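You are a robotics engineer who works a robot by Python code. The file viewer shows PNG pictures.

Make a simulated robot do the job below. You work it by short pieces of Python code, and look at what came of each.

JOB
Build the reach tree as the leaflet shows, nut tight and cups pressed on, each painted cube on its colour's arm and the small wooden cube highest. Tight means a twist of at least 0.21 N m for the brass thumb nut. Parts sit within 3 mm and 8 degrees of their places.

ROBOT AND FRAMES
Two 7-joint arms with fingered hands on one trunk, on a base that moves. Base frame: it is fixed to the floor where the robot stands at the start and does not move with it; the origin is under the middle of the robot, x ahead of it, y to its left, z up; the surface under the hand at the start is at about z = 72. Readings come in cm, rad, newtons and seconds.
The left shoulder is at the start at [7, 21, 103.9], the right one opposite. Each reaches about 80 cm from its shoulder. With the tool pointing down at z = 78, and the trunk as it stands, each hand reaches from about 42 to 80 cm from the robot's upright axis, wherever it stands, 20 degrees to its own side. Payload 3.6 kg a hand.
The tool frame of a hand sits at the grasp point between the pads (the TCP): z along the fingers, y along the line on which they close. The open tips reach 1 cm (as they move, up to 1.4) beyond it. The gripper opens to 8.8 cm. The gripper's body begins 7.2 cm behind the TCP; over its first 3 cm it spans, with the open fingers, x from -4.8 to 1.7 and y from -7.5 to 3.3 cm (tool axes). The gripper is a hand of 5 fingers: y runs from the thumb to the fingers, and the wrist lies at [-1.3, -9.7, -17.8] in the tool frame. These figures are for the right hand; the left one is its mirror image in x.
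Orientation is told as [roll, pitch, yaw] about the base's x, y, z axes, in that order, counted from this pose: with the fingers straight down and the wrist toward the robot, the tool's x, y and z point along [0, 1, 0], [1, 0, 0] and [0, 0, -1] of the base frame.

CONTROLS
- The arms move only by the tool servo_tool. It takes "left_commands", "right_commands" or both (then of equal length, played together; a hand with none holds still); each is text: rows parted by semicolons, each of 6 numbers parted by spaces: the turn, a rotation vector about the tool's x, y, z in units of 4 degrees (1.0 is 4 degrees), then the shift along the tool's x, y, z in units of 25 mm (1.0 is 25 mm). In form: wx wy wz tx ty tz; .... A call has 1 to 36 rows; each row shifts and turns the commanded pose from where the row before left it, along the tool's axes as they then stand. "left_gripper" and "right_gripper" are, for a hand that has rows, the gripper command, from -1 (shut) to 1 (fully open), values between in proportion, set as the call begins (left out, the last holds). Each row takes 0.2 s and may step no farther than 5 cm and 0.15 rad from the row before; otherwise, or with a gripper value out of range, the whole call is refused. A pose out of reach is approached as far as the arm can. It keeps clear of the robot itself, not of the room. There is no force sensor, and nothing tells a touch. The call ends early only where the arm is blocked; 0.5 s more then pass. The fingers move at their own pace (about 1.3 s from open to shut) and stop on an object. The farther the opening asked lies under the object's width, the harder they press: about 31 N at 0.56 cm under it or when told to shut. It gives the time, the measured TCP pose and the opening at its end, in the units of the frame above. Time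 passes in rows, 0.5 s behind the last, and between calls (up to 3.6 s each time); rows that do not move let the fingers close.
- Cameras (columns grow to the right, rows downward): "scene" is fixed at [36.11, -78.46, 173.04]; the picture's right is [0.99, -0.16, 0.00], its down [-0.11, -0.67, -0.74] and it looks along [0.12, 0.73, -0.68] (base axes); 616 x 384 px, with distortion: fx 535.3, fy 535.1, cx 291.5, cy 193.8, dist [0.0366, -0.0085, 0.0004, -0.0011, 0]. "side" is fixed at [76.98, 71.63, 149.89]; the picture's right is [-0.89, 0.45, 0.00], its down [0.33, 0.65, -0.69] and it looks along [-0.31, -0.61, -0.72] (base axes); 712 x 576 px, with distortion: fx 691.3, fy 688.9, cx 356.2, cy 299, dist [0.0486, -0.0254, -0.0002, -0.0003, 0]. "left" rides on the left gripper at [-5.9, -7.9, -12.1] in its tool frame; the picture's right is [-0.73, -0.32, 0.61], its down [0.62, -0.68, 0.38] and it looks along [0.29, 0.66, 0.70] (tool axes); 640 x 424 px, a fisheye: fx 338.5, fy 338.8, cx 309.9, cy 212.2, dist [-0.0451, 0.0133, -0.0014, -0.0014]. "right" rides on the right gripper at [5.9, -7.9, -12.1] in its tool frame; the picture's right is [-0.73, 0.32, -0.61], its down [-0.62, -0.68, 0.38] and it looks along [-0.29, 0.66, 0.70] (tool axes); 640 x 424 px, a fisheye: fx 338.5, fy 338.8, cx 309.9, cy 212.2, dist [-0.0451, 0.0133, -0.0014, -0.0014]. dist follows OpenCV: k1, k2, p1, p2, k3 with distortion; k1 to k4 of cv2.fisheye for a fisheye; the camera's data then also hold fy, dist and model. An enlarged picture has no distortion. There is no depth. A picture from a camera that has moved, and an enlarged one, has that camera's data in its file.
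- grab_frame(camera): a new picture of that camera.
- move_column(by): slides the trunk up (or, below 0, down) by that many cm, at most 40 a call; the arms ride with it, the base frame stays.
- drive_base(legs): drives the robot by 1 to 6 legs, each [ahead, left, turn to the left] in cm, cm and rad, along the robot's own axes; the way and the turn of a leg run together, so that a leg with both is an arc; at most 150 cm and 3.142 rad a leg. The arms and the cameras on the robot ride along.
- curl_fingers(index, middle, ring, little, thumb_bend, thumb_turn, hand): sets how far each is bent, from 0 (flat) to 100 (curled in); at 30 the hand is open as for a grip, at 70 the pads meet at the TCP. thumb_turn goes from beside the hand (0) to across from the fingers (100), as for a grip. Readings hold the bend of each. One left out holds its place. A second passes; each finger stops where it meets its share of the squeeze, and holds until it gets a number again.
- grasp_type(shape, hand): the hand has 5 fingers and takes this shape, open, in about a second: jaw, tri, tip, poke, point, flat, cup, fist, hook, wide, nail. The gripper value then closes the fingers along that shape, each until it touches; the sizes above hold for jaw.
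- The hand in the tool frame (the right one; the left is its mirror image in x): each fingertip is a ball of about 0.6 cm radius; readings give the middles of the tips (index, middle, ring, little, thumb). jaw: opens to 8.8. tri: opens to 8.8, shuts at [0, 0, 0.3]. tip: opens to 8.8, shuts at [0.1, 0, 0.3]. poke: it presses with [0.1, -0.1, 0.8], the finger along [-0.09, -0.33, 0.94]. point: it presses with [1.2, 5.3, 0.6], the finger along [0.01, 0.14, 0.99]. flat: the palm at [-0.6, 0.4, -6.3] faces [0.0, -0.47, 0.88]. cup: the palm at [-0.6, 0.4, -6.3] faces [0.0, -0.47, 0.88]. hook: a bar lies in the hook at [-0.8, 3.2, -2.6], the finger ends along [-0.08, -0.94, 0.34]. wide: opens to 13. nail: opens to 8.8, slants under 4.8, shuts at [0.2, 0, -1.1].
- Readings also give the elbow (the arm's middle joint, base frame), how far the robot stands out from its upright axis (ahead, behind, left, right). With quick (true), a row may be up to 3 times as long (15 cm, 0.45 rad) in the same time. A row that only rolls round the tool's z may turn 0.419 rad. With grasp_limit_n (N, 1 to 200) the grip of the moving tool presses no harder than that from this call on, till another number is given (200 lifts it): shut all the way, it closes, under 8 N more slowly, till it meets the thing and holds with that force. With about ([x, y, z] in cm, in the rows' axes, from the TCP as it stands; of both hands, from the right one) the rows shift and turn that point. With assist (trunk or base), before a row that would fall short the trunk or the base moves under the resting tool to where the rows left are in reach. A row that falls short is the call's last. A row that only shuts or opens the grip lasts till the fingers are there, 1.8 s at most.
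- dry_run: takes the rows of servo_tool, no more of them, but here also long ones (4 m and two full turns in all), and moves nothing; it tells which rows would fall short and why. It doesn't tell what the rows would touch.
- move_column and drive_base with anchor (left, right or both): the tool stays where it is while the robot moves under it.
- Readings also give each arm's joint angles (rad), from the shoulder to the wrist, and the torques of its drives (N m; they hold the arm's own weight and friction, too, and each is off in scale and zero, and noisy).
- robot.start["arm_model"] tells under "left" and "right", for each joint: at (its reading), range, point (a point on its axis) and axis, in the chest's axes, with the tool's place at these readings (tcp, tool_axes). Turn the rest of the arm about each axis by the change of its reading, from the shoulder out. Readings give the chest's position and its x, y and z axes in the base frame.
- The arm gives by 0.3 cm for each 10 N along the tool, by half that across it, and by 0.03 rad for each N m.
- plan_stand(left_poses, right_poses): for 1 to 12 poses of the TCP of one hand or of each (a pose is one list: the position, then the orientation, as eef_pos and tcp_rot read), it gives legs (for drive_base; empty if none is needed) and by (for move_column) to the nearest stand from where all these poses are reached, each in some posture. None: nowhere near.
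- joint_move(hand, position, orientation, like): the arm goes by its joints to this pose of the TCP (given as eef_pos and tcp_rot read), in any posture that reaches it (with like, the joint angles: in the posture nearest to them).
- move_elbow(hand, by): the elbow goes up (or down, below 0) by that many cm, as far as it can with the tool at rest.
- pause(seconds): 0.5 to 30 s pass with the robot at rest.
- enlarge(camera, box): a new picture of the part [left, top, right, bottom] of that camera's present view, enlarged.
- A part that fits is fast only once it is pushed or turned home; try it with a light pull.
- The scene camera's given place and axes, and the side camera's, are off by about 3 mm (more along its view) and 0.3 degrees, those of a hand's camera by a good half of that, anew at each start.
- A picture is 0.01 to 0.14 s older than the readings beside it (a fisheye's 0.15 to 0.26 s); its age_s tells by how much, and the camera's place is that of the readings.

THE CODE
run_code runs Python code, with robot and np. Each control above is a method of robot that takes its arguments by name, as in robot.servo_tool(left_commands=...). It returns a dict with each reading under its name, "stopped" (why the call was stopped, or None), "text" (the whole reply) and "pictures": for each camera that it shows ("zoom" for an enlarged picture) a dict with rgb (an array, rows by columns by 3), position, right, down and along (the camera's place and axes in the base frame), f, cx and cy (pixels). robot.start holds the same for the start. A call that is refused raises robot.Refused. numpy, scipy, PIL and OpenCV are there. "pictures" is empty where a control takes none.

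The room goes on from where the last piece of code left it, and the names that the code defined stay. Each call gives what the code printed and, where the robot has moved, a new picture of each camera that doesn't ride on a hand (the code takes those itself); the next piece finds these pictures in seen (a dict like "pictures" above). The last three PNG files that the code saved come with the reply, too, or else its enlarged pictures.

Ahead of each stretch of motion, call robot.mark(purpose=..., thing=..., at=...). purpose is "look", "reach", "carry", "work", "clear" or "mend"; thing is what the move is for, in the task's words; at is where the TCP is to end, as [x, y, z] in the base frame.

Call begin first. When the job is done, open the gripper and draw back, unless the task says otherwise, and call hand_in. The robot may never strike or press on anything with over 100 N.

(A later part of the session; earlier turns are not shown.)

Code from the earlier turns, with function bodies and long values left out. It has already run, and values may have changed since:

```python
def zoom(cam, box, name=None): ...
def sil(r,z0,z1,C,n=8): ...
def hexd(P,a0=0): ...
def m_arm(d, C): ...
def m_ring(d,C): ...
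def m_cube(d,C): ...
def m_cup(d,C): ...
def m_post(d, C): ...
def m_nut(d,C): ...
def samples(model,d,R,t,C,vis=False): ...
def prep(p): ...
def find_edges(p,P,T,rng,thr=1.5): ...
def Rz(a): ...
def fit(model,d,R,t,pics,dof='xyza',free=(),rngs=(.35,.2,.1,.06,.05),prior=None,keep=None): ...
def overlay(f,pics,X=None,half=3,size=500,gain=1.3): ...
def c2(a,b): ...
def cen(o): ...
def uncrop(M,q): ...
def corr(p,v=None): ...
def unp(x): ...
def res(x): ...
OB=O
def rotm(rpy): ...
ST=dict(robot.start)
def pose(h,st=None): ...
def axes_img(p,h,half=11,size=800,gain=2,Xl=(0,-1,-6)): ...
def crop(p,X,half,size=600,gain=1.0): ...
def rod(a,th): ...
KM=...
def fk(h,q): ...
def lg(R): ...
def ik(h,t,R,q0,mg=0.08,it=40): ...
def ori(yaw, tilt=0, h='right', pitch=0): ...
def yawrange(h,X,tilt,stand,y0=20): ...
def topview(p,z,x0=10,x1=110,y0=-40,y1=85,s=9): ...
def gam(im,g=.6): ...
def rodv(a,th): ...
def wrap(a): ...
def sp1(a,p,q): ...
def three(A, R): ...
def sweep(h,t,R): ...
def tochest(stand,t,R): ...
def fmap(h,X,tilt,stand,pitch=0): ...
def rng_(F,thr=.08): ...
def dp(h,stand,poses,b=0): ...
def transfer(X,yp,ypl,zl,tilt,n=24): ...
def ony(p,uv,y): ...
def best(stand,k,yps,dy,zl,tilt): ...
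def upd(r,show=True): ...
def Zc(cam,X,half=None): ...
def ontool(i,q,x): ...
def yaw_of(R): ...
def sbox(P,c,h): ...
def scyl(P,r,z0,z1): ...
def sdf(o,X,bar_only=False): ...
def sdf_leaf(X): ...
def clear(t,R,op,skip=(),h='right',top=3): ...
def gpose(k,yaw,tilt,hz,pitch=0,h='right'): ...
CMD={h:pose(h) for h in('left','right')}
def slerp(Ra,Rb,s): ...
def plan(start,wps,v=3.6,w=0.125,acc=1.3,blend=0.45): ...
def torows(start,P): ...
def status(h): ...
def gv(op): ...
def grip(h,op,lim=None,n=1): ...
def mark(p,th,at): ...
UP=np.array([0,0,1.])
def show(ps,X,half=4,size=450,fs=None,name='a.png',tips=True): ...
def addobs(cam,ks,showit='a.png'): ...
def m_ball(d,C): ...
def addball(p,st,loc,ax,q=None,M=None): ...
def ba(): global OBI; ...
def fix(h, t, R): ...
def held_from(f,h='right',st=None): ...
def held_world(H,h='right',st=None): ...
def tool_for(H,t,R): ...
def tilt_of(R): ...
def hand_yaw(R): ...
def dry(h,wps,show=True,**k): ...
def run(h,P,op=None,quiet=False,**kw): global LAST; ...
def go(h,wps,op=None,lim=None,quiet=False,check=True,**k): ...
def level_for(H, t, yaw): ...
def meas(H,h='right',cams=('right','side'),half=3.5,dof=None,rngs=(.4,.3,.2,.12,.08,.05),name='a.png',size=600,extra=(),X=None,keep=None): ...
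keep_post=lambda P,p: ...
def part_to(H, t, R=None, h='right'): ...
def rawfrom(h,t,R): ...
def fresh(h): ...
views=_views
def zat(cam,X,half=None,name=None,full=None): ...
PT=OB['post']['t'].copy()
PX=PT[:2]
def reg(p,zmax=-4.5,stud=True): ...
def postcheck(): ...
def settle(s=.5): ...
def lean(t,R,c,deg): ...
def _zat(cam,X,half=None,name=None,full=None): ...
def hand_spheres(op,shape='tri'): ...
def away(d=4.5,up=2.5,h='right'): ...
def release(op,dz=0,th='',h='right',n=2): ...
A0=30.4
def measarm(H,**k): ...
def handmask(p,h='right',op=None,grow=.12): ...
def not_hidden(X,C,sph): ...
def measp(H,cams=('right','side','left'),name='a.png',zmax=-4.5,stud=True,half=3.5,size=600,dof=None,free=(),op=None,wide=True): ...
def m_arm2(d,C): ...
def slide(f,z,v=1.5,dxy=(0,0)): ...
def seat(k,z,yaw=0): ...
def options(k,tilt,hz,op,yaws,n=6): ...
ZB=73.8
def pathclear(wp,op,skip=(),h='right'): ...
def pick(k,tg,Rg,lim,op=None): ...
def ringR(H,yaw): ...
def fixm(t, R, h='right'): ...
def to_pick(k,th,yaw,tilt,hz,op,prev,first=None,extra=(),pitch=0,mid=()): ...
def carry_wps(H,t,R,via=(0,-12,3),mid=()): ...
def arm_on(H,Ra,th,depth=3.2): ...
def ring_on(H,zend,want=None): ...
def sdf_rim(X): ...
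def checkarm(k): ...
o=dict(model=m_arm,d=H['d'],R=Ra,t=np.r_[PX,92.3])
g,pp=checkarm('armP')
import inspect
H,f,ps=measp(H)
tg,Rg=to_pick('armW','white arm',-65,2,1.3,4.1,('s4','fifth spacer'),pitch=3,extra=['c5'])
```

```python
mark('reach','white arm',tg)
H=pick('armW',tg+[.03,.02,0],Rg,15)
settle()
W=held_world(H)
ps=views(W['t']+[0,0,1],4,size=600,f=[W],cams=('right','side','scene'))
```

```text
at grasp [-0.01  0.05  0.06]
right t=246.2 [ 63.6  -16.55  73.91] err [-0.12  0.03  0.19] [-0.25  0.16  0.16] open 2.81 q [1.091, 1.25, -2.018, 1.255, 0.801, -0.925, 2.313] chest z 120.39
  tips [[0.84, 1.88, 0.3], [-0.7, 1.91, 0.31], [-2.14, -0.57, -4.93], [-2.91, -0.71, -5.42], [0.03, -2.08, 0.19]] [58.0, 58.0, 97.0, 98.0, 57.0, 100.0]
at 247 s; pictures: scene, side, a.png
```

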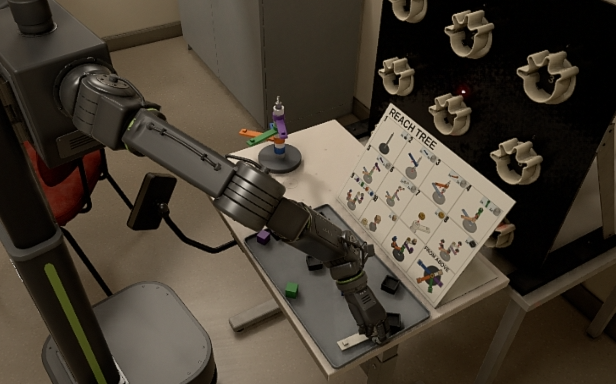

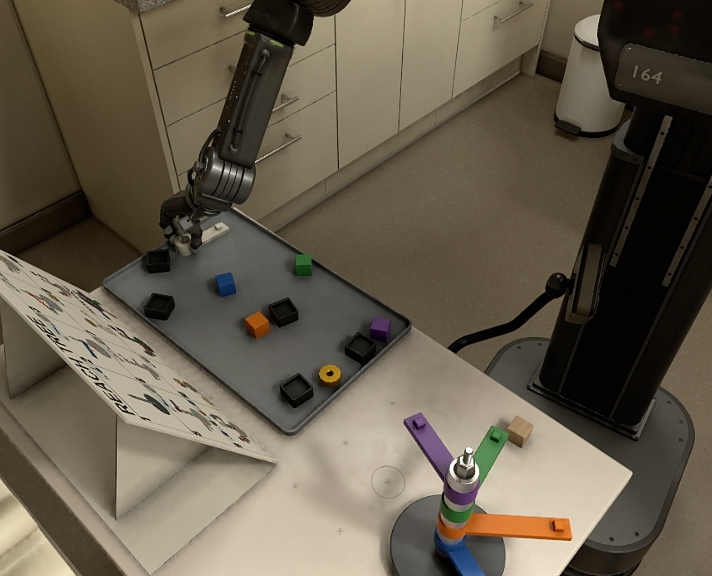

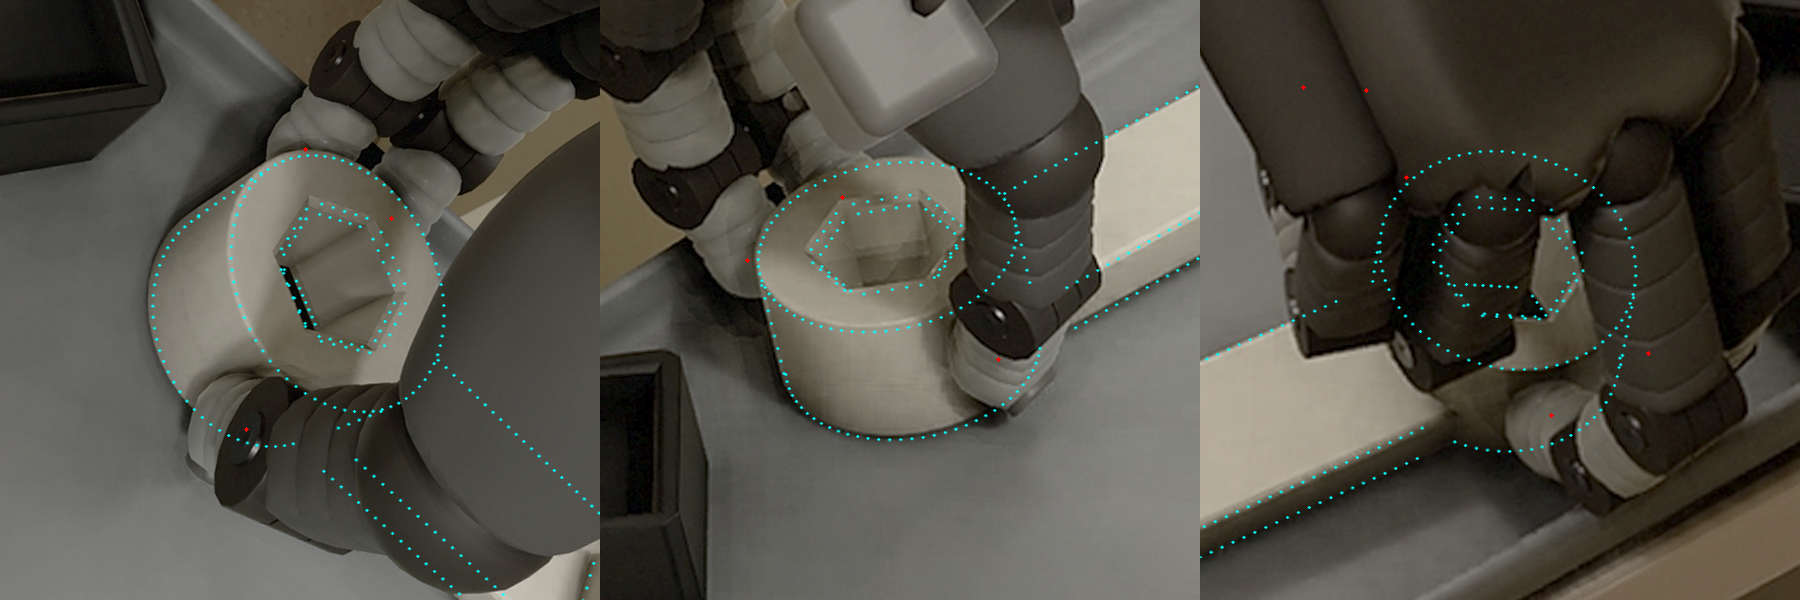

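```python
Ra=Rz(A0+300)
wp=carry_wps(H,PT+[0,0,.8],Ra)
print([ (w[0].round(1),round(hand_yaw(w[1]))) for w in wp])
pathclear(wp,2.9,['armW'])
assert dry('right',wp)
mark('carry','white arm',wp[-1][0])
go('right',wp);settle()
H,f,ps=measp(H)
```

```text
[(array([ 63.7, -16.6,  76.7]), -65), (array([ 63.7, -16.6,  80.7]), -65), (array([52.9, 34.6, 99.7]), 68), (array([52.9, 46.6, 99.2]), 68), (array([52.9, 46.6, 96.7]), 68)]
least room [('rim', 0.93), ('post', 1.9), ('rim', 2.22)]
right t=253.4 [52.26 46.62 96.57] err [-0.62  0.02 -0.16] [-0.36 -0.1   0.2 ] open 2.67 q [1.581, 0.56, -1.787, 1.628, 1.22, -0.721, 0.588] chest z 120.49
reg right [-0.09 -0.01] 0.022 [23, 79]; reg left [ 0.   -0.14] 0.017 [40, 103]; 
held: off axis [-0.406  0.205] z 95.24 tilt [ 2.09 -1.55] yaw -30.28 mad 0.008 | moved in hand [-0.07  0.08  0.15] [ 1.6  2.4 -0.7]
lean -0.8 in hand [-0.03 -0.    1.34]
at 254 s; pictures: scene, side, a.png
```

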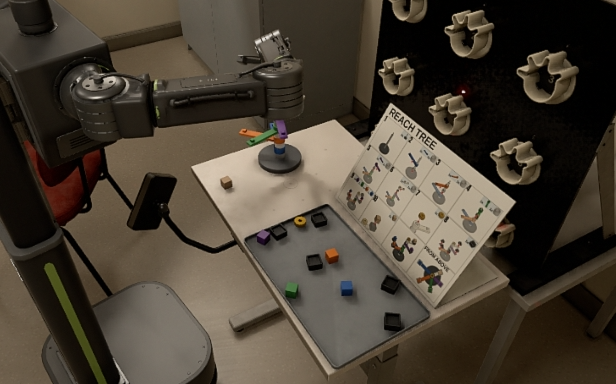

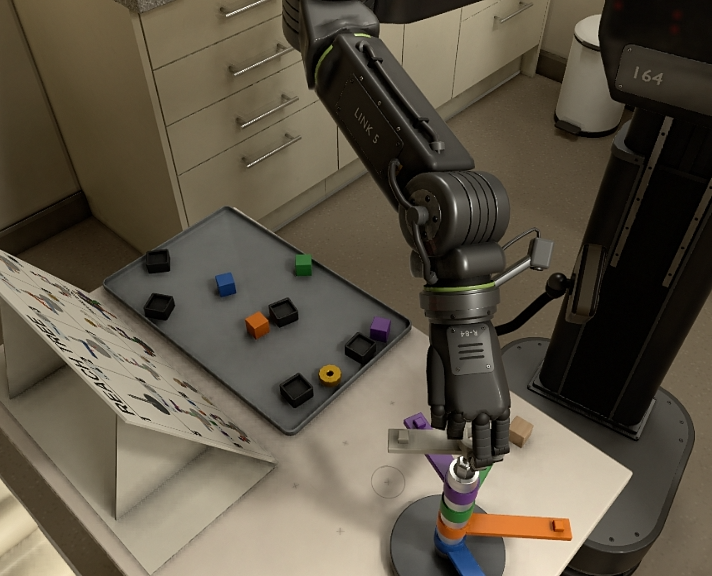

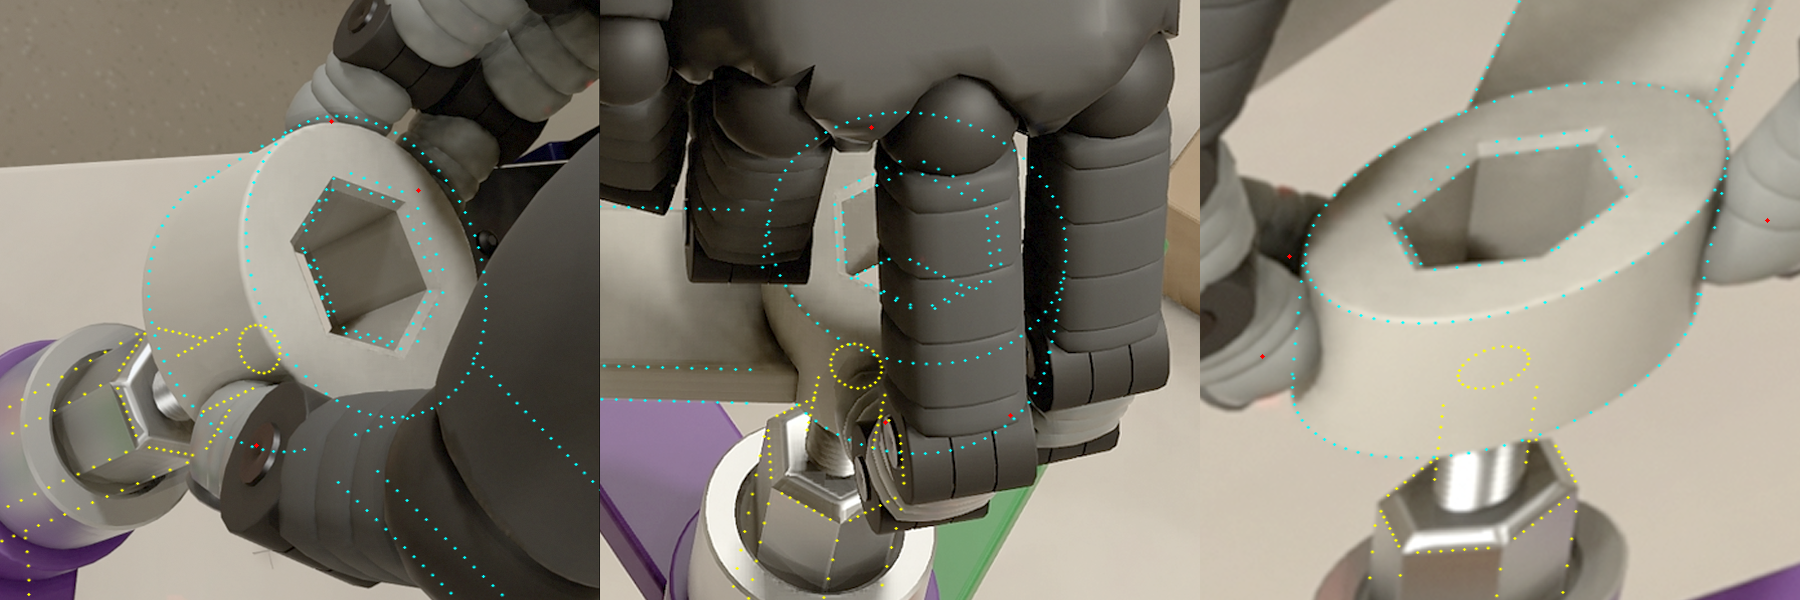

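```python
mark('carry','white arm onto the post',np.r_[PX,92.1])
t1,R1=part_to(H,np.r_[PX,94.6],Ra)
go('right',[(t1,R1,.4),(t1-1.55*UP,R1,.6)]);settle()
H,f,ps=measp(H)
```

```text
right t=255.5 [52.91 46.24 94.37] err [-0.33 -0.19 -0.17] [-0.3   0.11  0.15] open 2.67 q [1.548, 0.546, -1.806, 1.602, 1.162, -0.71, 0.583] chest z 120.49
reg right [ 0.   -0.07] 0.014 [18, 76]; reg left [-0.01 -0.13] 0.018 [31, 89]; 
held: off axis [ 0.214 -0.144] z 92.88 tilt [ 0.02 -0.18] yaw -29.84 mad 0.011 | moved in hand [-0.06  0.07 -0.14] [ 0.1 -0.2 -0.2]
lean -0.7 in hand [0.05 0.03 1.48]
at 256 s; pictures: scene, side, a.png
```

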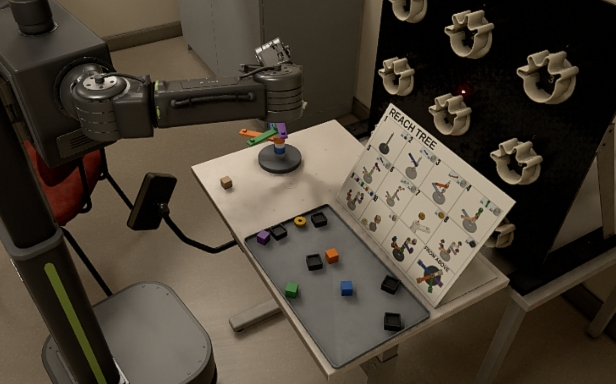

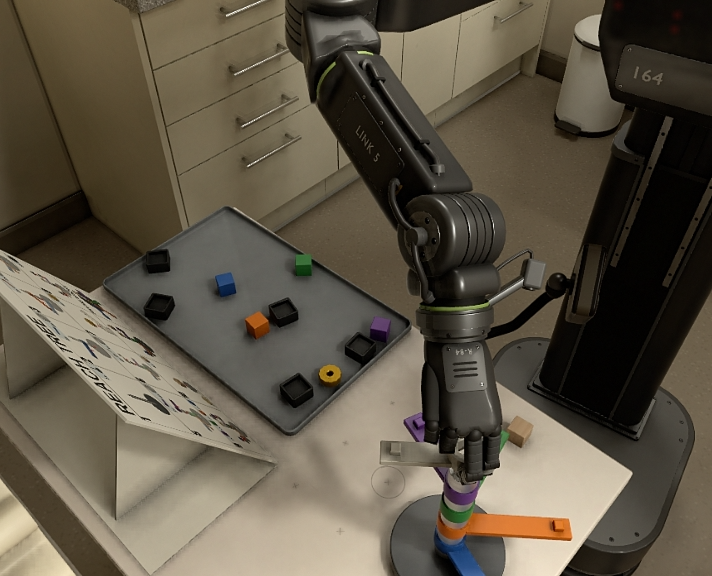

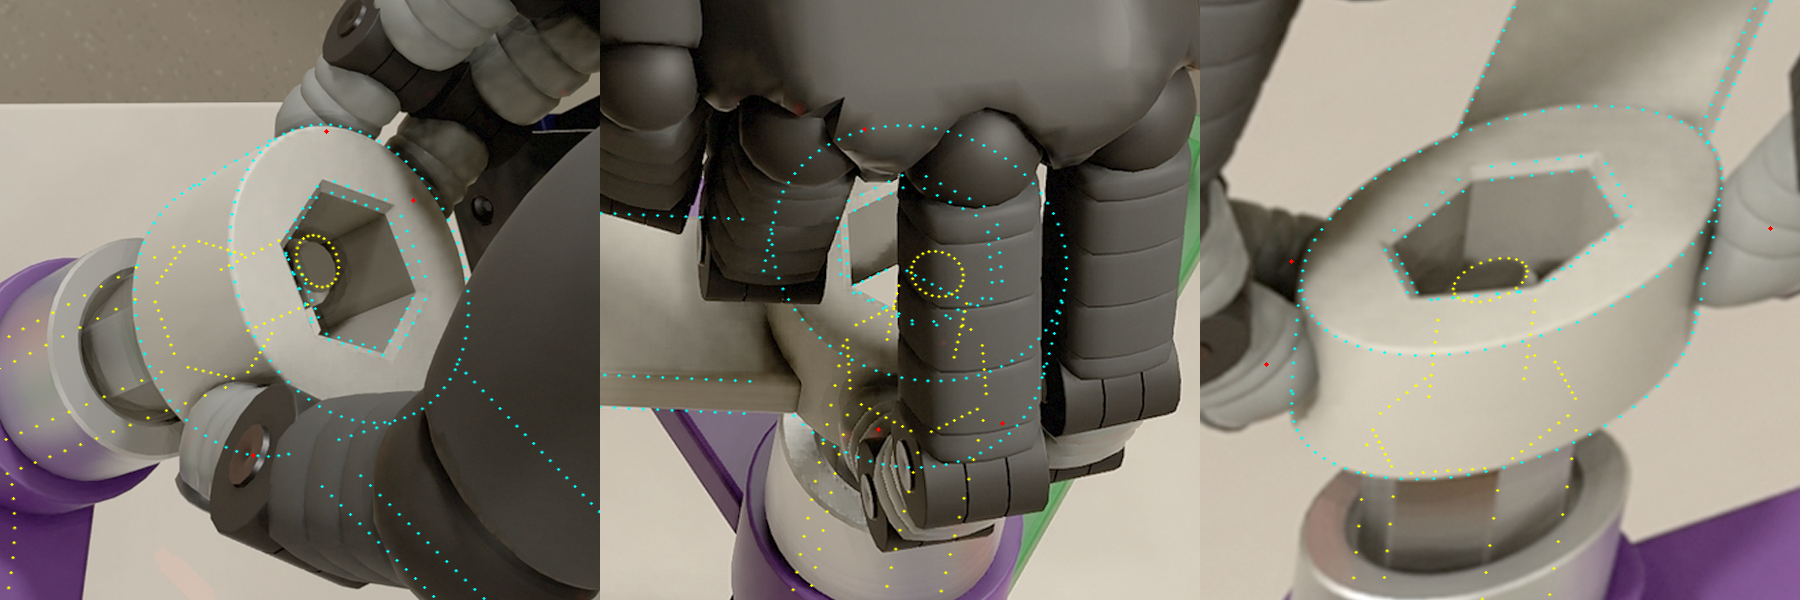

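```python
t1,R1=part_to(H,np.r_[PX,92.65],Ra)
go('right',[(t1,R1,.2)]);settle()
H,f,ps=measp(H)
```

```text
right t=256.7 [52.65 46.32 94.19] err [-0.38 -0.26 -0.11] [-0.1   0.18  0.43] open 2.67 q [1.545, 0.543, -1.808, 1.602, 1.164, -0.705, 0.576] chest z 120.49
reg right [-0.1  -0.01] 0.012 [16, 78]; reg left [-0.02 -0.14] 0.019 [32, 90]; 
held: off axis [ 0.059 -0.094] z 92.61 tilt [-0.11 -0.02] yaw -29.5 mad 0.01 | moved in hand [ 0.13 -0.04 -0.07] [-0.2 -0.2 -0.2]
lean -0.4 in hand [-0.08  0.03  1.54]
at 257 s; pictures: scene, side, a.png
```

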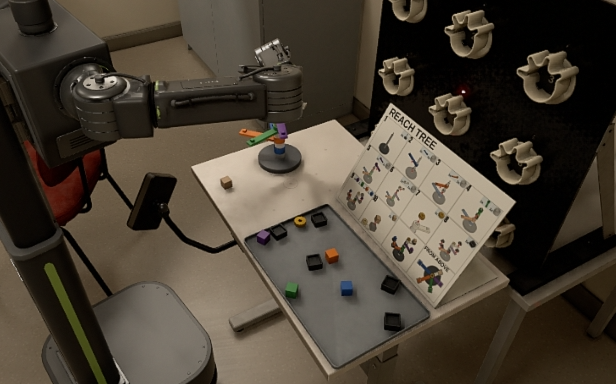

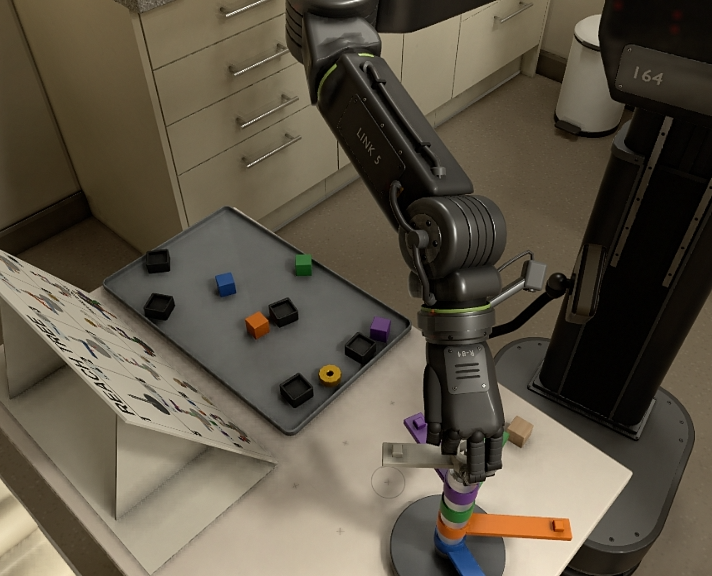

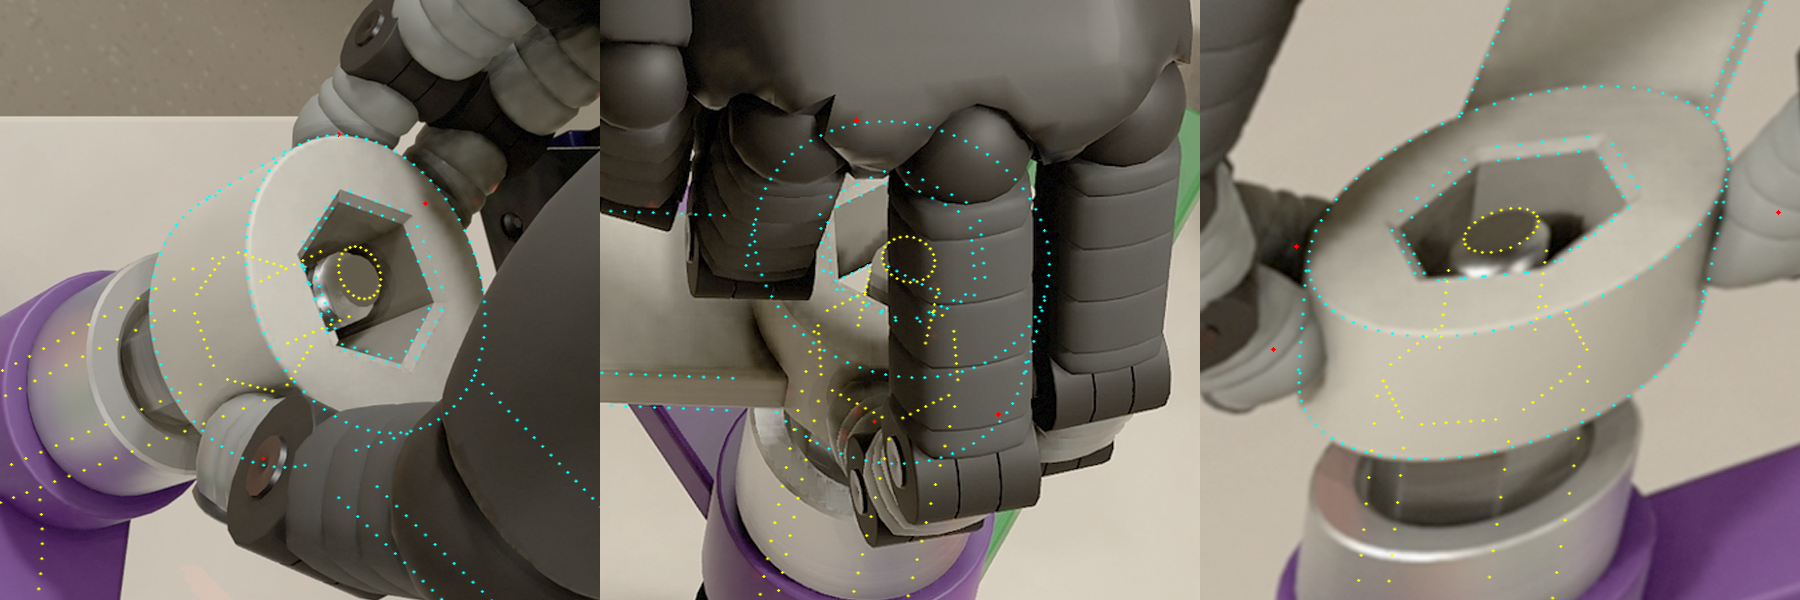

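```python
mark('work','white arm onto the post',np.r_[PX,92.3])
t1,R1=CMD['right'];t1=t1+[-.05,.08,0]
go('right',[(t1-.1*UP,R1,.15),(t1-.85*UP,R1,.25)]);settle()
H,f,ps=measp(H)
```

```text
right t=258.4 [52.64 46.43 93.22] err [-0.34 -0.23 -0.23] [-0.1   0.18  0.43] open 2.27 q [1.525, 0.534, -1.81, 1.593, 1.143, -0.698, 0.586] chest z 120.49
reg right [-0.02 -0.02] 0.019 [16, 78]; reg left [ 0.01 -0.17] 0.012 [36, 86]; 
held: off axis [0.055 0.012] z 91.78 tilt [-1.25  0.61] yaw -29.14 mad 0.012 | moved in hand [-0.04 -0.    0.1 ] [-0.6 -1.1  0.4]
lean 0.9 in hand [-0.04  0.02  1.44]
at 259 s; pictures: scene, side, a.png
```

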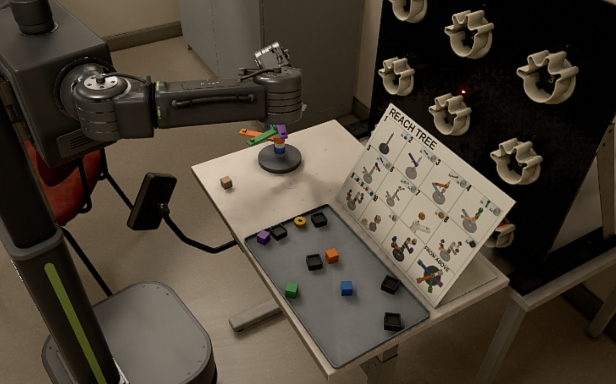

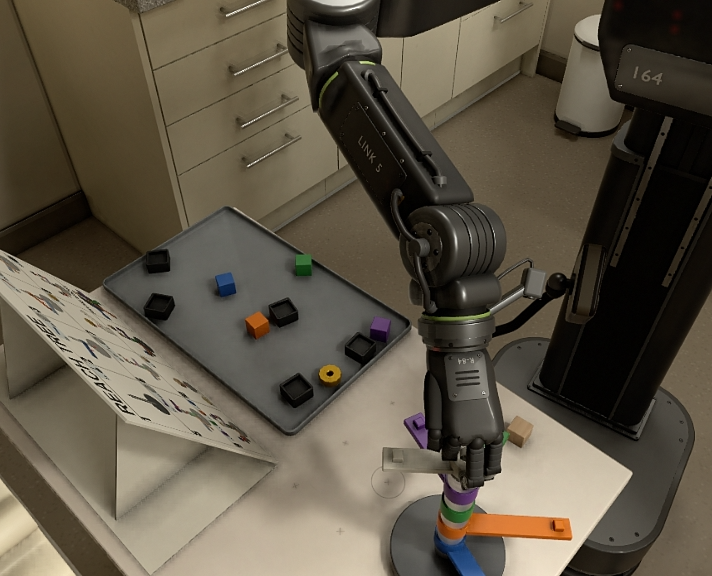

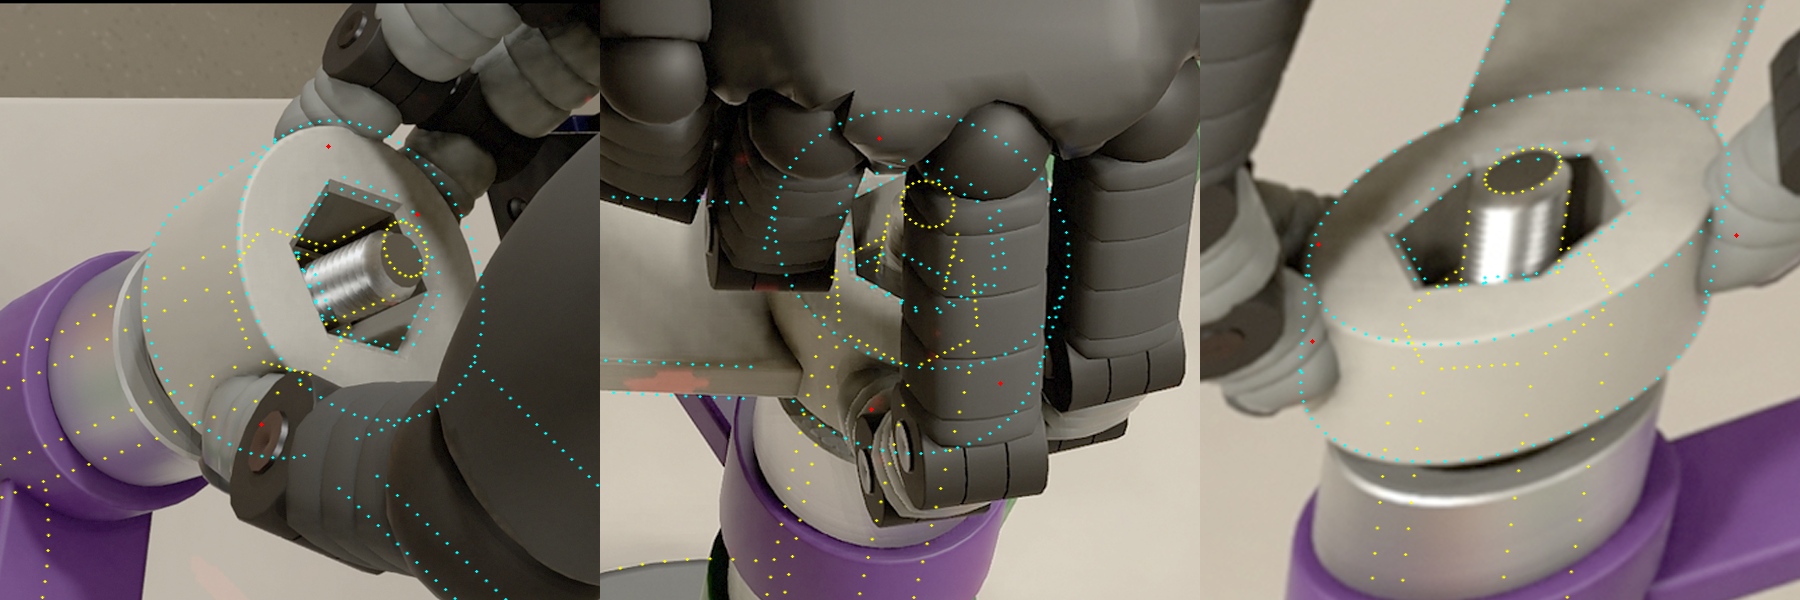

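```python
slide(f,ZB+17.0+.03,v=.4)
H,f,ps=measp(H)
```

```text
right t=260.2 [52.64 46.47 92.36] err [-0.34 -0.19 -0.14] [0.01 0.14 0.43] open 2.27 q [1.504, 0.531, -1.813, 1.581, 1.122, -0.682, 0.592] chest z 120.5
reg right [-0.04  0.01] 0.014 [29, 91]; reg left [ 0.01 -0.15] 0.012 [52, 97]; 
held: off axis [ 0.023 -0.037] z 90.83 tilt [0.11 1.82] yaw -29.5 mad 0.01 | moved in hand [-0.01 -0.08 -0.08] [-1.2  1.3 -0.4]
lean 0.0 in hand [-0.06 -0.06  1.51]
at 261 s; pictures: scene, side, a.png
```

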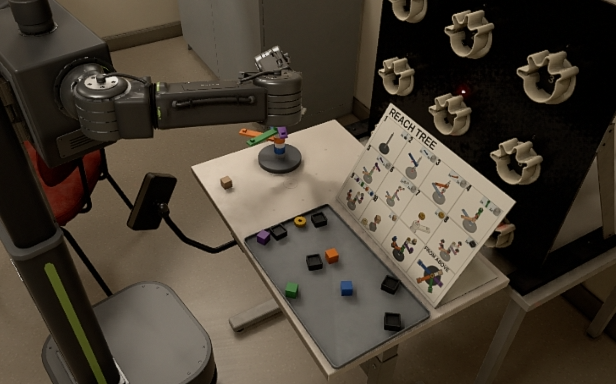

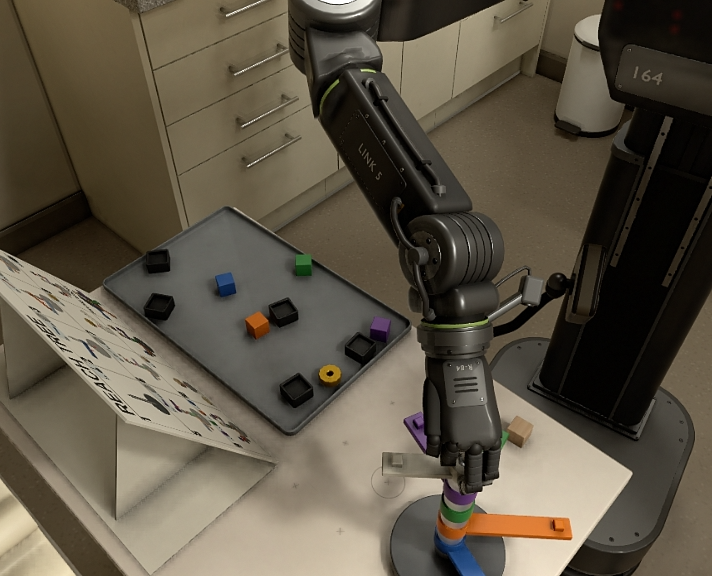

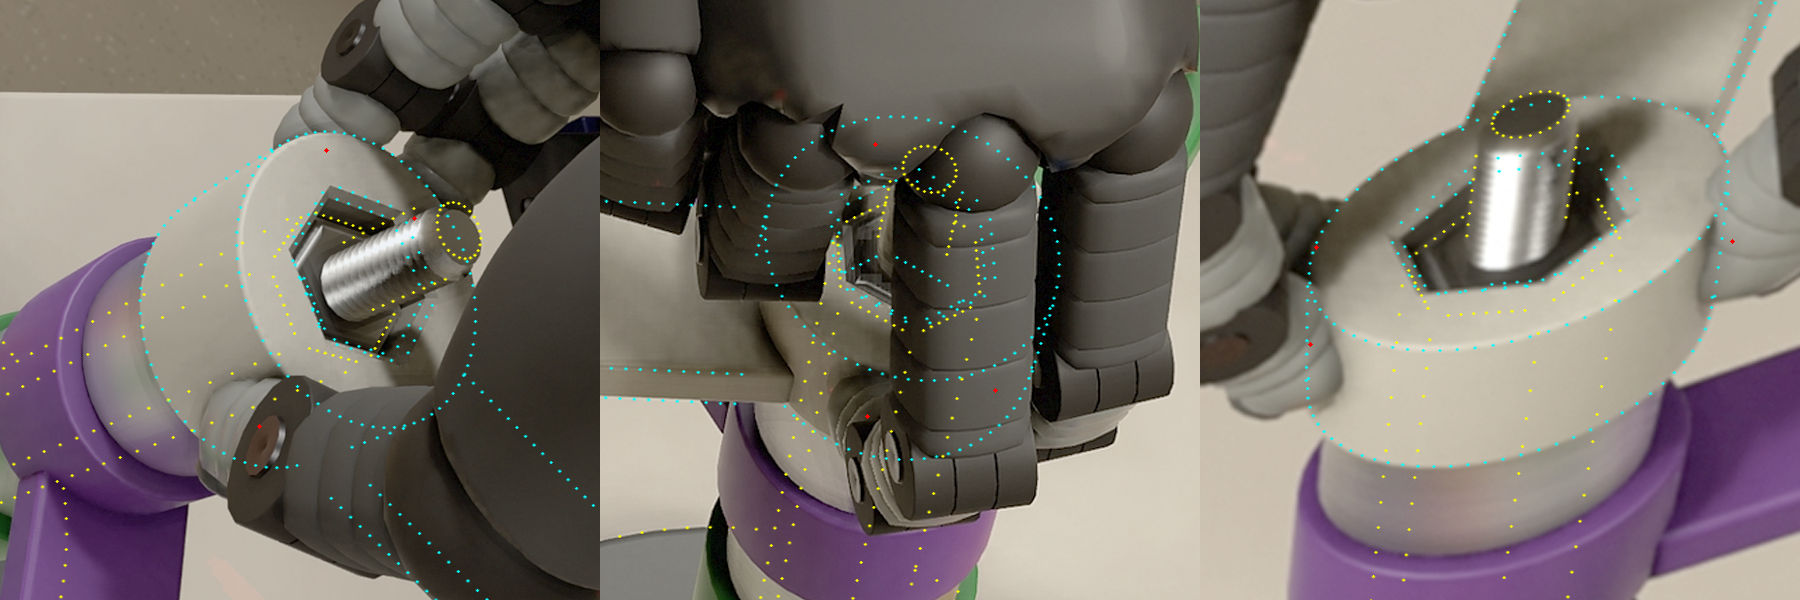

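```python
seat('armW',ZB+17.0,A0+300)
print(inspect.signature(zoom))
r=robot.enlarge(camera='scene',box=[335,100,515,310]);p=r['pictures']['zoom'];print(p['rgb'].shape)
from PIL import Image
Image.fromarray(p['rgb']).save('b.png')
r=robot.enlarge(camera='scene',box=[385,185,455,265]);p=r['pictures']['zoom'];Image.fromarray(p['rgb']).save('c.png')
ps=views(OB['nut']['t']+[0,0,.7],3,size=600,cams=('side','scene','left'))
m=KM['right'];print(m['lo'],m['hi']);print((m['R'].T@np.array(m['A']).T).T.round(3));print((m['R'].T@(np.array(m['P'])-m['t']).T).T.round(2))
print(OB['nut'])
```

```text
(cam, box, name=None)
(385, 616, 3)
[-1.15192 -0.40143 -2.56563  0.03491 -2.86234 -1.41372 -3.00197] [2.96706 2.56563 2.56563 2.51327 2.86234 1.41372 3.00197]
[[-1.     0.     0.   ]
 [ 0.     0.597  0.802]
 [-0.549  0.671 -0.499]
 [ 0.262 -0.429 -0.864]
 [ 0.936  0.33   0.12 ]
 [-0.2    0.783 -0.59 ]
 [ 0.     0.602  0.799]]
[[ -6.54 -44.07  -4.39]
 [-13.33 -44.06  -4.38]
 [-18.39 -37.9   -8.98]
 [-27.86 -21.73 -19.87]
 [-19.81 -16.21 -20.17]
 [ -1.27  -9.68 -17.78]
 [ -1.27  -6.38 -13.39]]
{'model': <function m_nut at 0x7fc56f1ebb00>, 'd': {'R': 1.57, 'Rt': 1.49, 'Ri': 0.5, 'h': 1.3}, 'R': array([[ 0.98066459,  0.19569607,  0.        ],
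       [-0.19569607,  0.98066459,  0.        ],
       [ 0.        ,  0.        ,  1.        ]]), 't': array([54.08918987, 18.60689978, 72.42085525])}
at 261 s; pictures: b.png, c.png, a.png
```

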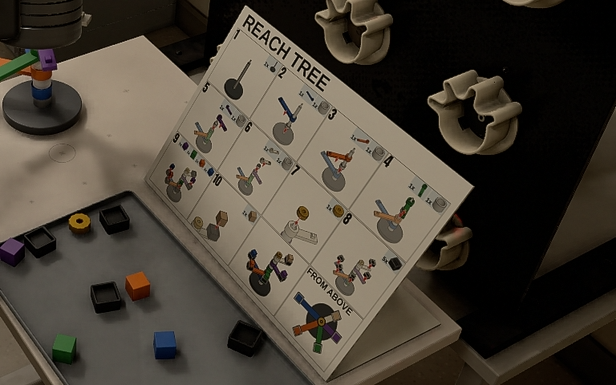

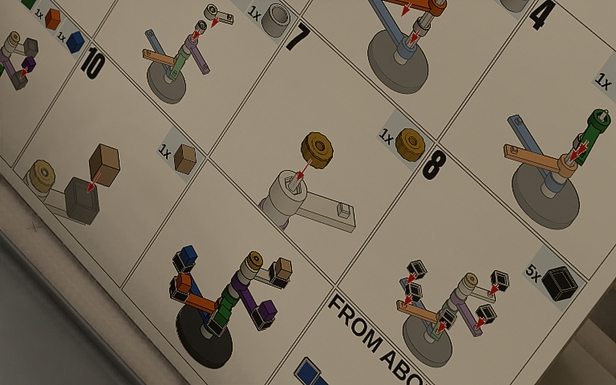

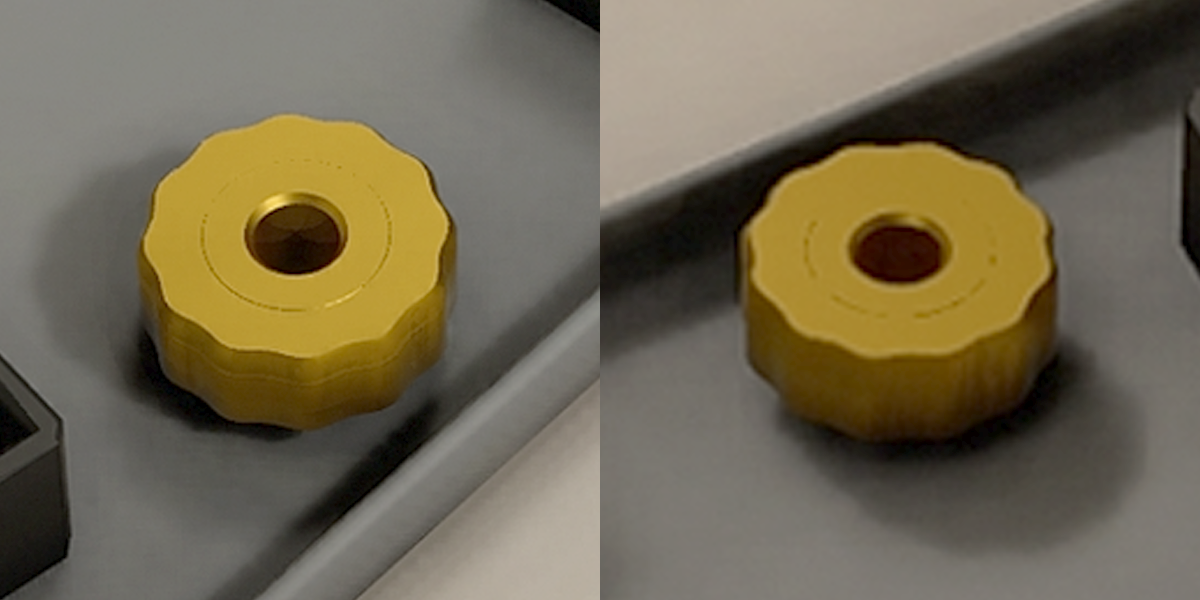

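```python
for op in (3.9,):
    for y,c in options('nut',0,.8,op,range(-90,120,10)): print(op,y,c)
print({k:v for k,v in ST.items() if k not in('text','pictures')})
print(robot.start['text'][:1500])
```

```text
3.9 -90 [('rim', -0.57), ('c1', 2.17)]
3.9 -80 [('rim', -0.6), ('c2', 1.89)]
3.9 -70 [('rim', -0.59), ('c2', 1.33)]
3.9 -60 [('rim', -0.6), ('c2', 0.82)]
3.9 -50 [('rim', -0.59), ('c2', 0.38)]
3.9 -40 [('rim', -0.5), ('c2', -0.0)]
3.9 -30 [('rim', -0.3), ('c2', -0.3)]
3.9 -20 [('c2', -0.48), ('rim', -0.02)]
3.9 -10 [('c2', -0.6), ('rim', 0.32)]
3.9 0 [('c2', -0.78), ('rim', 0.69)]
3.9 10 [('c2', -0.82), ('rim', 1.12)]
3.9 20 [('c2', -0.92), ('rim', 1.02)]
3.9 30 [('c2', -0.89), ('rim', 0.57)]
3.9 40 [('c2', -0.4), ('rim', 0.17)]
3.9 50 [('rim', -0.17), ('c2', 0.13)]
3.9 60 [('rim', -0.47), ('c2', 0.63)]
3.9 70 [('rim', -0.68), ('c2', 1.1)]
3.9 80 [('rim', -0.72), ('c2', 1.56)]
3.9 90 [('rim', -0.66), ('c2', 1.68)]
3.9 100 [('rim', -0.67), ('c2', 1.8)]
3.9 110 [('rim', -0.72), ('c2', 1.91)]
{'stopped': None, 'clock': 260.7, 'left_eef_pos': [19.38, 67.72, 122.75], 'left_tcp_rot': [-0.003, 0.001, 0.518], 'left_opening': 8.74, 'left_shape': 'jaw', 'left_bend': [30.0, 30.0, 30.0, 30.0, 30.0, 97.0], 'left_fingertips': [[-0.53, 4.88, 0.21], [0.92, 4.9, 0.33], [2.35, 5.03, 0.01], [3.67, 4.76, -1.57], [0.01, -4.98, 0.11]], 'left_joint angles': [0.281, 2.056, 0.211, 2.183, 1.854, -1.166, 0.696], 'left_joint torques': [4.55, 7.85, 3.87, -3.2, -0.18, 0.46, 0.03], 'left_elbow': [-18.86, 64.84, 135.39], 'right_eef_pos': [52.64, 46.47, 92.34], 'right_tcp_rot': [-0.009, -0.04, 1.215], 'right_opening': 2.27, 'right_shape': 'tri', 'right_bend': [60.0, 60.0, 100.0, 100.0, 59.0, 100.0], 'right_fingertips': [[0.65, 1.62, 0.26], [-0.86, 1.74, 0.35], [-2.16, -0.38, -5.64], [-3.12, -0.52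, -5.89], [0.02, -1.77, 0.26]], 'right_joint angles': [1.504, 0.531, -1.813, 1.581, 1.122, -0.682, 0.592], 'right_joint torques': [12.07, -1.16, 5.76, 0.9, 0.14, 0.67, 0.11], 'right_elbow': [47.3, 8.03, 117.65], 'trunk travel left (down, up)': [-74.1, 19.9], 'robot x, y, heading': [0.11, 20.75, 0.515], 'stands out': [63.0, 26.7, 55.8, 41.2], 'chest position': [0.44, 20.78, 120.5], 'chest axes': [[0.8686, 0.4956, -0.0024], [-0.4956, 0.8686, -0.0004], [0.0019, 0.0016, 1.0]], 'arm_model': {'left': {'at': [0.27681, 2.06839, 0.22305, 2.16927, 1.8696, -1.16745, 0.68591], 'range': [[-1.15192, 2.96706], [-0.40143, 2.56563], [-2.56563, 2.56563], [0.03491, 2.51327], [-2.86234, 2.86234], [-1.41372, 1.41372], [-3.00197, 3.00197]], 'point': [[6.79, 14.15, 0.04], [6.79, 20.94, 0.05], [5.58, 29.03, 4.27], [5.33, 47.58, 15.47], [13.96, 44.09, 18.41], [29.89, 32.56, 20.73], [33.22, 32.57, 16.35]], 'axis': [[0.0, -1.0, -0.0008], [0.9614, -0.0002, 0.2752], [0.1313, -0.8784, -0.4596], [0.4485, 0.4661, -0.7627], [-0.8044, 0.5824, -0.1171], [-0.5043, -0.7737, -0.3834], [-0.6044, -0.0008, 0.7967]], 'slides': [False, False, False, False, False, False, False], 'tcp': [39.64, 31.32, 2.98], 'tool_axes': [[-0.0004, 1.0, 0.0007], [1.0, 0.0004, 0.0033], [0.0033, 0.0007, -1.0]]}, 'right': {'at': [2.21186, 0.58085, -1.88984, 1.93138, 1.4488, -1.27182, 1.36973], 'range': [[-1.15192, 2.96706], [-0.40143, 2.56563], [-2.56563, 2.56563], [0.03491, 2.51327], [-2.86234, 2.86234], [-1.41372, 1.41372], [-3.00197, 3.00197]], 'point': [[6.79, -14.32, 0.02], [6.79, -21.11, 0.01], [12.94, -26.17, 4.62], [29.07, -35.65, 15.56], [34.59, -27.6, 15.88], [41.13, -9.06, 13.53], [44.45, -9.06, 9.15]], 'axis': [[0.0, -1.0, -0.0008], [0.5997, 0.0006, -0.8002], [0.6689, -0.5492, 0.5009], [-0.4317, 0.2615, 0.8633], [0.3301, 0.9365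, -0.1186], [0.7807, -0.2002, 0.592], [0.6043, 0.0006, -0.7967]], 'slides': [False, False, False, False, False, False, False], 'tcp': [50.87, -7.78, -4.22], 'tool_axes': [[0.0001, 1.0, 0.0008], [1.0, -0.0001, 0.0032], [0.0032, 0.0008, -1.0]]}}, "right joints allow a turn about the tool's z of": [2.094, -1.396], 'right hand out of reach, approached as far as the arm can': 'row 10 (row 10: joint 6 at its end (1 is at the shoulder); short by 3.3 cm and 0.07 rad)'}
clock: 0.0
left_eef_pos: [40.08, 31.55, 106.72]
left_tcp_rot: [-0.001, 0.0, 0.0]
left_opening: 8.74
left_shape: jaw
left_bend: [30.0, 30.0, 30.0, 30.0, 30.0, 97.0]
left_fingertips: [[-0.53, 4.88, 0.21], [0.92, 4.9, 0.33], [2.35, 5.03, 0.01], [3.67, 4.76, -1.57], [0.01, -4.98, 0.11]]
left_joint angles: [0.278, 2.068, 0.223, 2.169, 1.869, -1.168, 0.686]
left_joint torques: [4.57, 8.01, 3.91, -3.27, -0.14, 0.46, 0.0]
left_elbow: [5.4, 47.84, 119.14]
right_eef_pos: [51.34, -7.65, 99.61]
right_tcp_rot: [-0.001, 0.002, -0.001]
right_opening: 8.74
right_shape: jaw
right_bend: [30.0, 30.0, 30.0, 30.0, 30.0, 97.0]
right_fingertips: [[0.49, 4.91, 0.25], [-0.84, 5.03, 0.31], [-2.35, 5.01, -0.06], [-3.64, 4.77, -1.6], [0.05, -4.98, 0.11]]
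right_joint angles: [2.211, 0.581, -1.89, 1.932, 1.449, -1.272, 1.37]
right_joint torques: [10.61, -0.96, 5.45, -2.49, -0.44, 0.15, 0.0]
right_elbow: [29.05, -35.42, 119.56]
trunk travel left (down, up): [-57.5, 36.5]
robot x, y, heading: [-0.19, 0.21, 0.001]
stands out: [57.7, 26.7, 55.6, 42.3]
chest position: [0.3, 0.01, 103.98]
chest axes: [[1.0, 0.0, -0.002], [0.0, 1.0, -0.0008], [0.002, 0.0008, 1.0]]
at 261 s; pictures: none, as the robot has not moved
```

```python
res=[]
for y in list(range(-45,-10,5))+list(range(25,65,5)):
  for pi in (-8,-4,0,4,8,12):
    for tl in (-8,0,8):
        c=clear(*gpose('nut',y,tl,.85,pi),3.5,['nut'],top=3);res.append((c[0][1],y,pi,tl,c))
res.sort(key=lambda r:-r[0])
for r in res[:15]: print(r)
print([r for r in res if r[2]==0 and r[3]==0][:5])
print(OB['c2']['t'],yaw_of(OB['c2']['R']),OB['c1']['t'],yaw_of(OB['c1']['R']))
ps=views(OB['nut']['t']+[1,0,.7],6,size=700,cams=('side','scene'),f=[OB['nut'],OB['c2'],OB['c1']])
```

```text
(0.17, 55, 12, 8, [('rim', 0.17), ('c2', 0.23), ('c1', 1.29)])
(0.13, 50, 12, 0, [('c2', 0.13), ('rim', 0.17), ('c1', 1.03)])
(0.09, 60, 12, 8, [('rim', 0.09), ('c2', 0.48), ('c1', 1.52)])
(0.07, 50, 8, 0, [('rim', 0.07), ('c2', 0.13), ('c1', 1.14)])
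(0.07, 50, 12, -8, [('rim', 0.07), ('c2', 0.29), ('c1', 0.93)])
(0.07, 55, 12, 0, [('rim', 0.07), ('c2', 0.37), ('c1', 1.19)])
(0.06, 45, 12, -8, [('c2', 0.06), ('rim', 0.2), ('c1', 0.84)])
(0.04, 50, 4, 8, [('c2', 0.04), ('rim', 0.04), ('c1', 1.35)])
(0.04, 55, 8, 8, [('rim', 0.04), ('c2', 0.26), ('c1', 1.39)])
(0.01, -15, 12, 8, [('rim', 0.01), ('c2', 0.06), ('c1', 1.46)])
(0.01, 45, 8, -8, [('c2', 0.01), ('rim', 0.13), ('c1', 0.97)])
(0.0, 50, 8, 8, [('c2', 0.0), ('rim', 0.15), ('c1', 1.21)])
(-0.01, 50, 8, -8, [('rim', -0.01), ('c2', 0.25), ('c1', 1.06)])
(-0.02, 50, 4, 0, [('rim', -0.02), ('c2', 0.12), ('c1', 1.27)])
(-0.02, 50, 12, 8, [('c2', -0.02), ('rim', 0.28), ('c1', 1.11)])
[(-0.07, 50, 0, 0, [('rim', -0.07), ('c2', 0.12), ('c1', 1.44)]), (-0.13, 45, 0, 0, [('c2', -0.13), ('rim', 0.07), ('c1', 1.34)]), (-0.2, -30, 0, 0, [('c2', -0.2), ('rim', -0.14), ('c1', 2.63)]), (-0.21, 55, 0, 0, [('rim', -0.21), ('c2', 0.38), ('c1', 1.56)]), (-0.25, -35, 0, 0, [('rim', -0.25), ('c2', -0.07), ('c1', 2.77)])]
[59.10805271 18.5695002  72.42085525] 12.128286979190987 [47.99043435 15.88866012 72.42085525] 26.17191422522491
at 261 s; pictures: a.png
```

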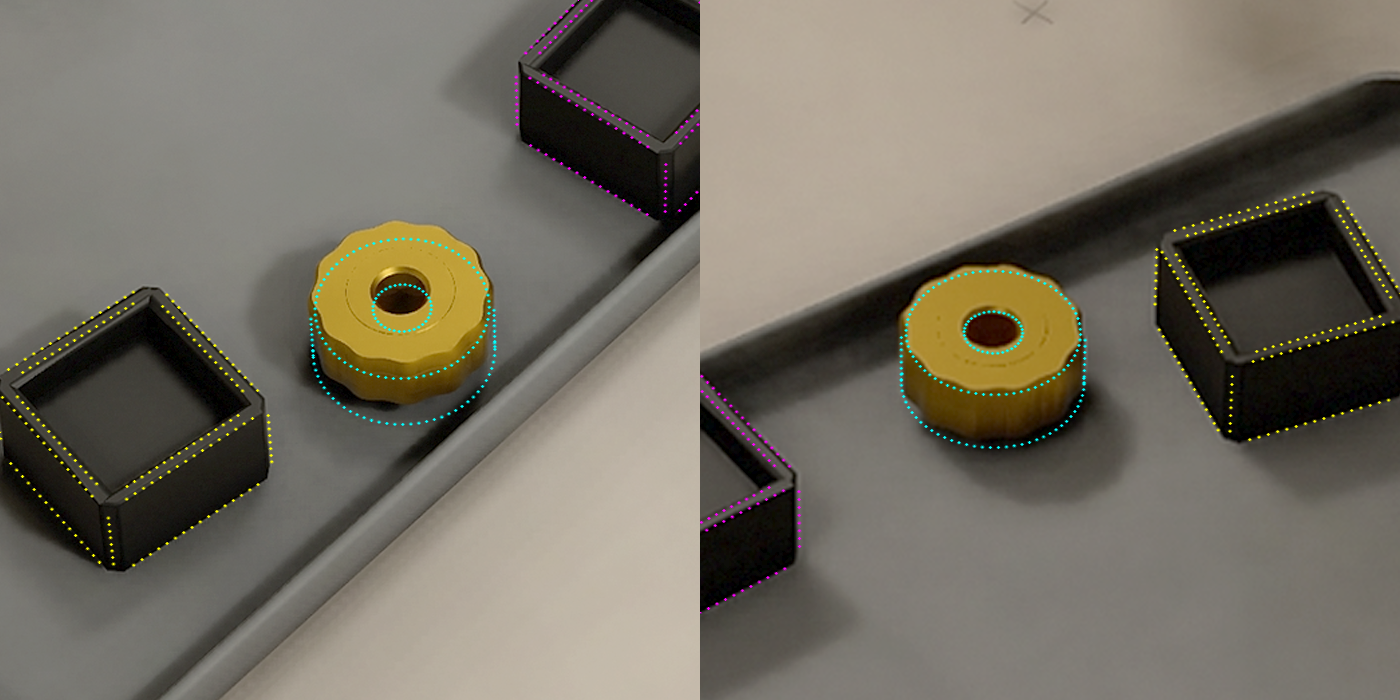

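```python
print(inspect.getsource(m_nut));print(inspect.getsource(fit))
o=OB['nut'];ps=views(o['t']+[0,0,.9],3,size=700,cams=('side','scene'),name=None)
g=fit(o['model'],o['d'],o['R'],o['t']+[0,-.15,.3],ps,'xyz',free=('h','R','Rt','Ri'),rngs=(.3,.2,.1,.08,.06));print(g['t'],g['d'],g['mad'])
show(ps,o['t']+[0,0,.9],3,700,[g],'a.png')
r=robot.enlarge(camera='scene',box=[405,200,445,240]);p=r['pictures']['zoom'];Image.fromarray(p['rgb']).resize((1232,770),Image.BICUBIC).save('c.png')
```

```text
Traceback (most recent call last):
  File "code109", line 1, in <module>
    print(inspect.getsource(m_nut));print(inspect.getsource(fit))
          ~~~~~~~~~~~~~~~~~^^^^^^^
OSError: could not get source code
at 261 s; pictures: none, as the robot has not moved
```

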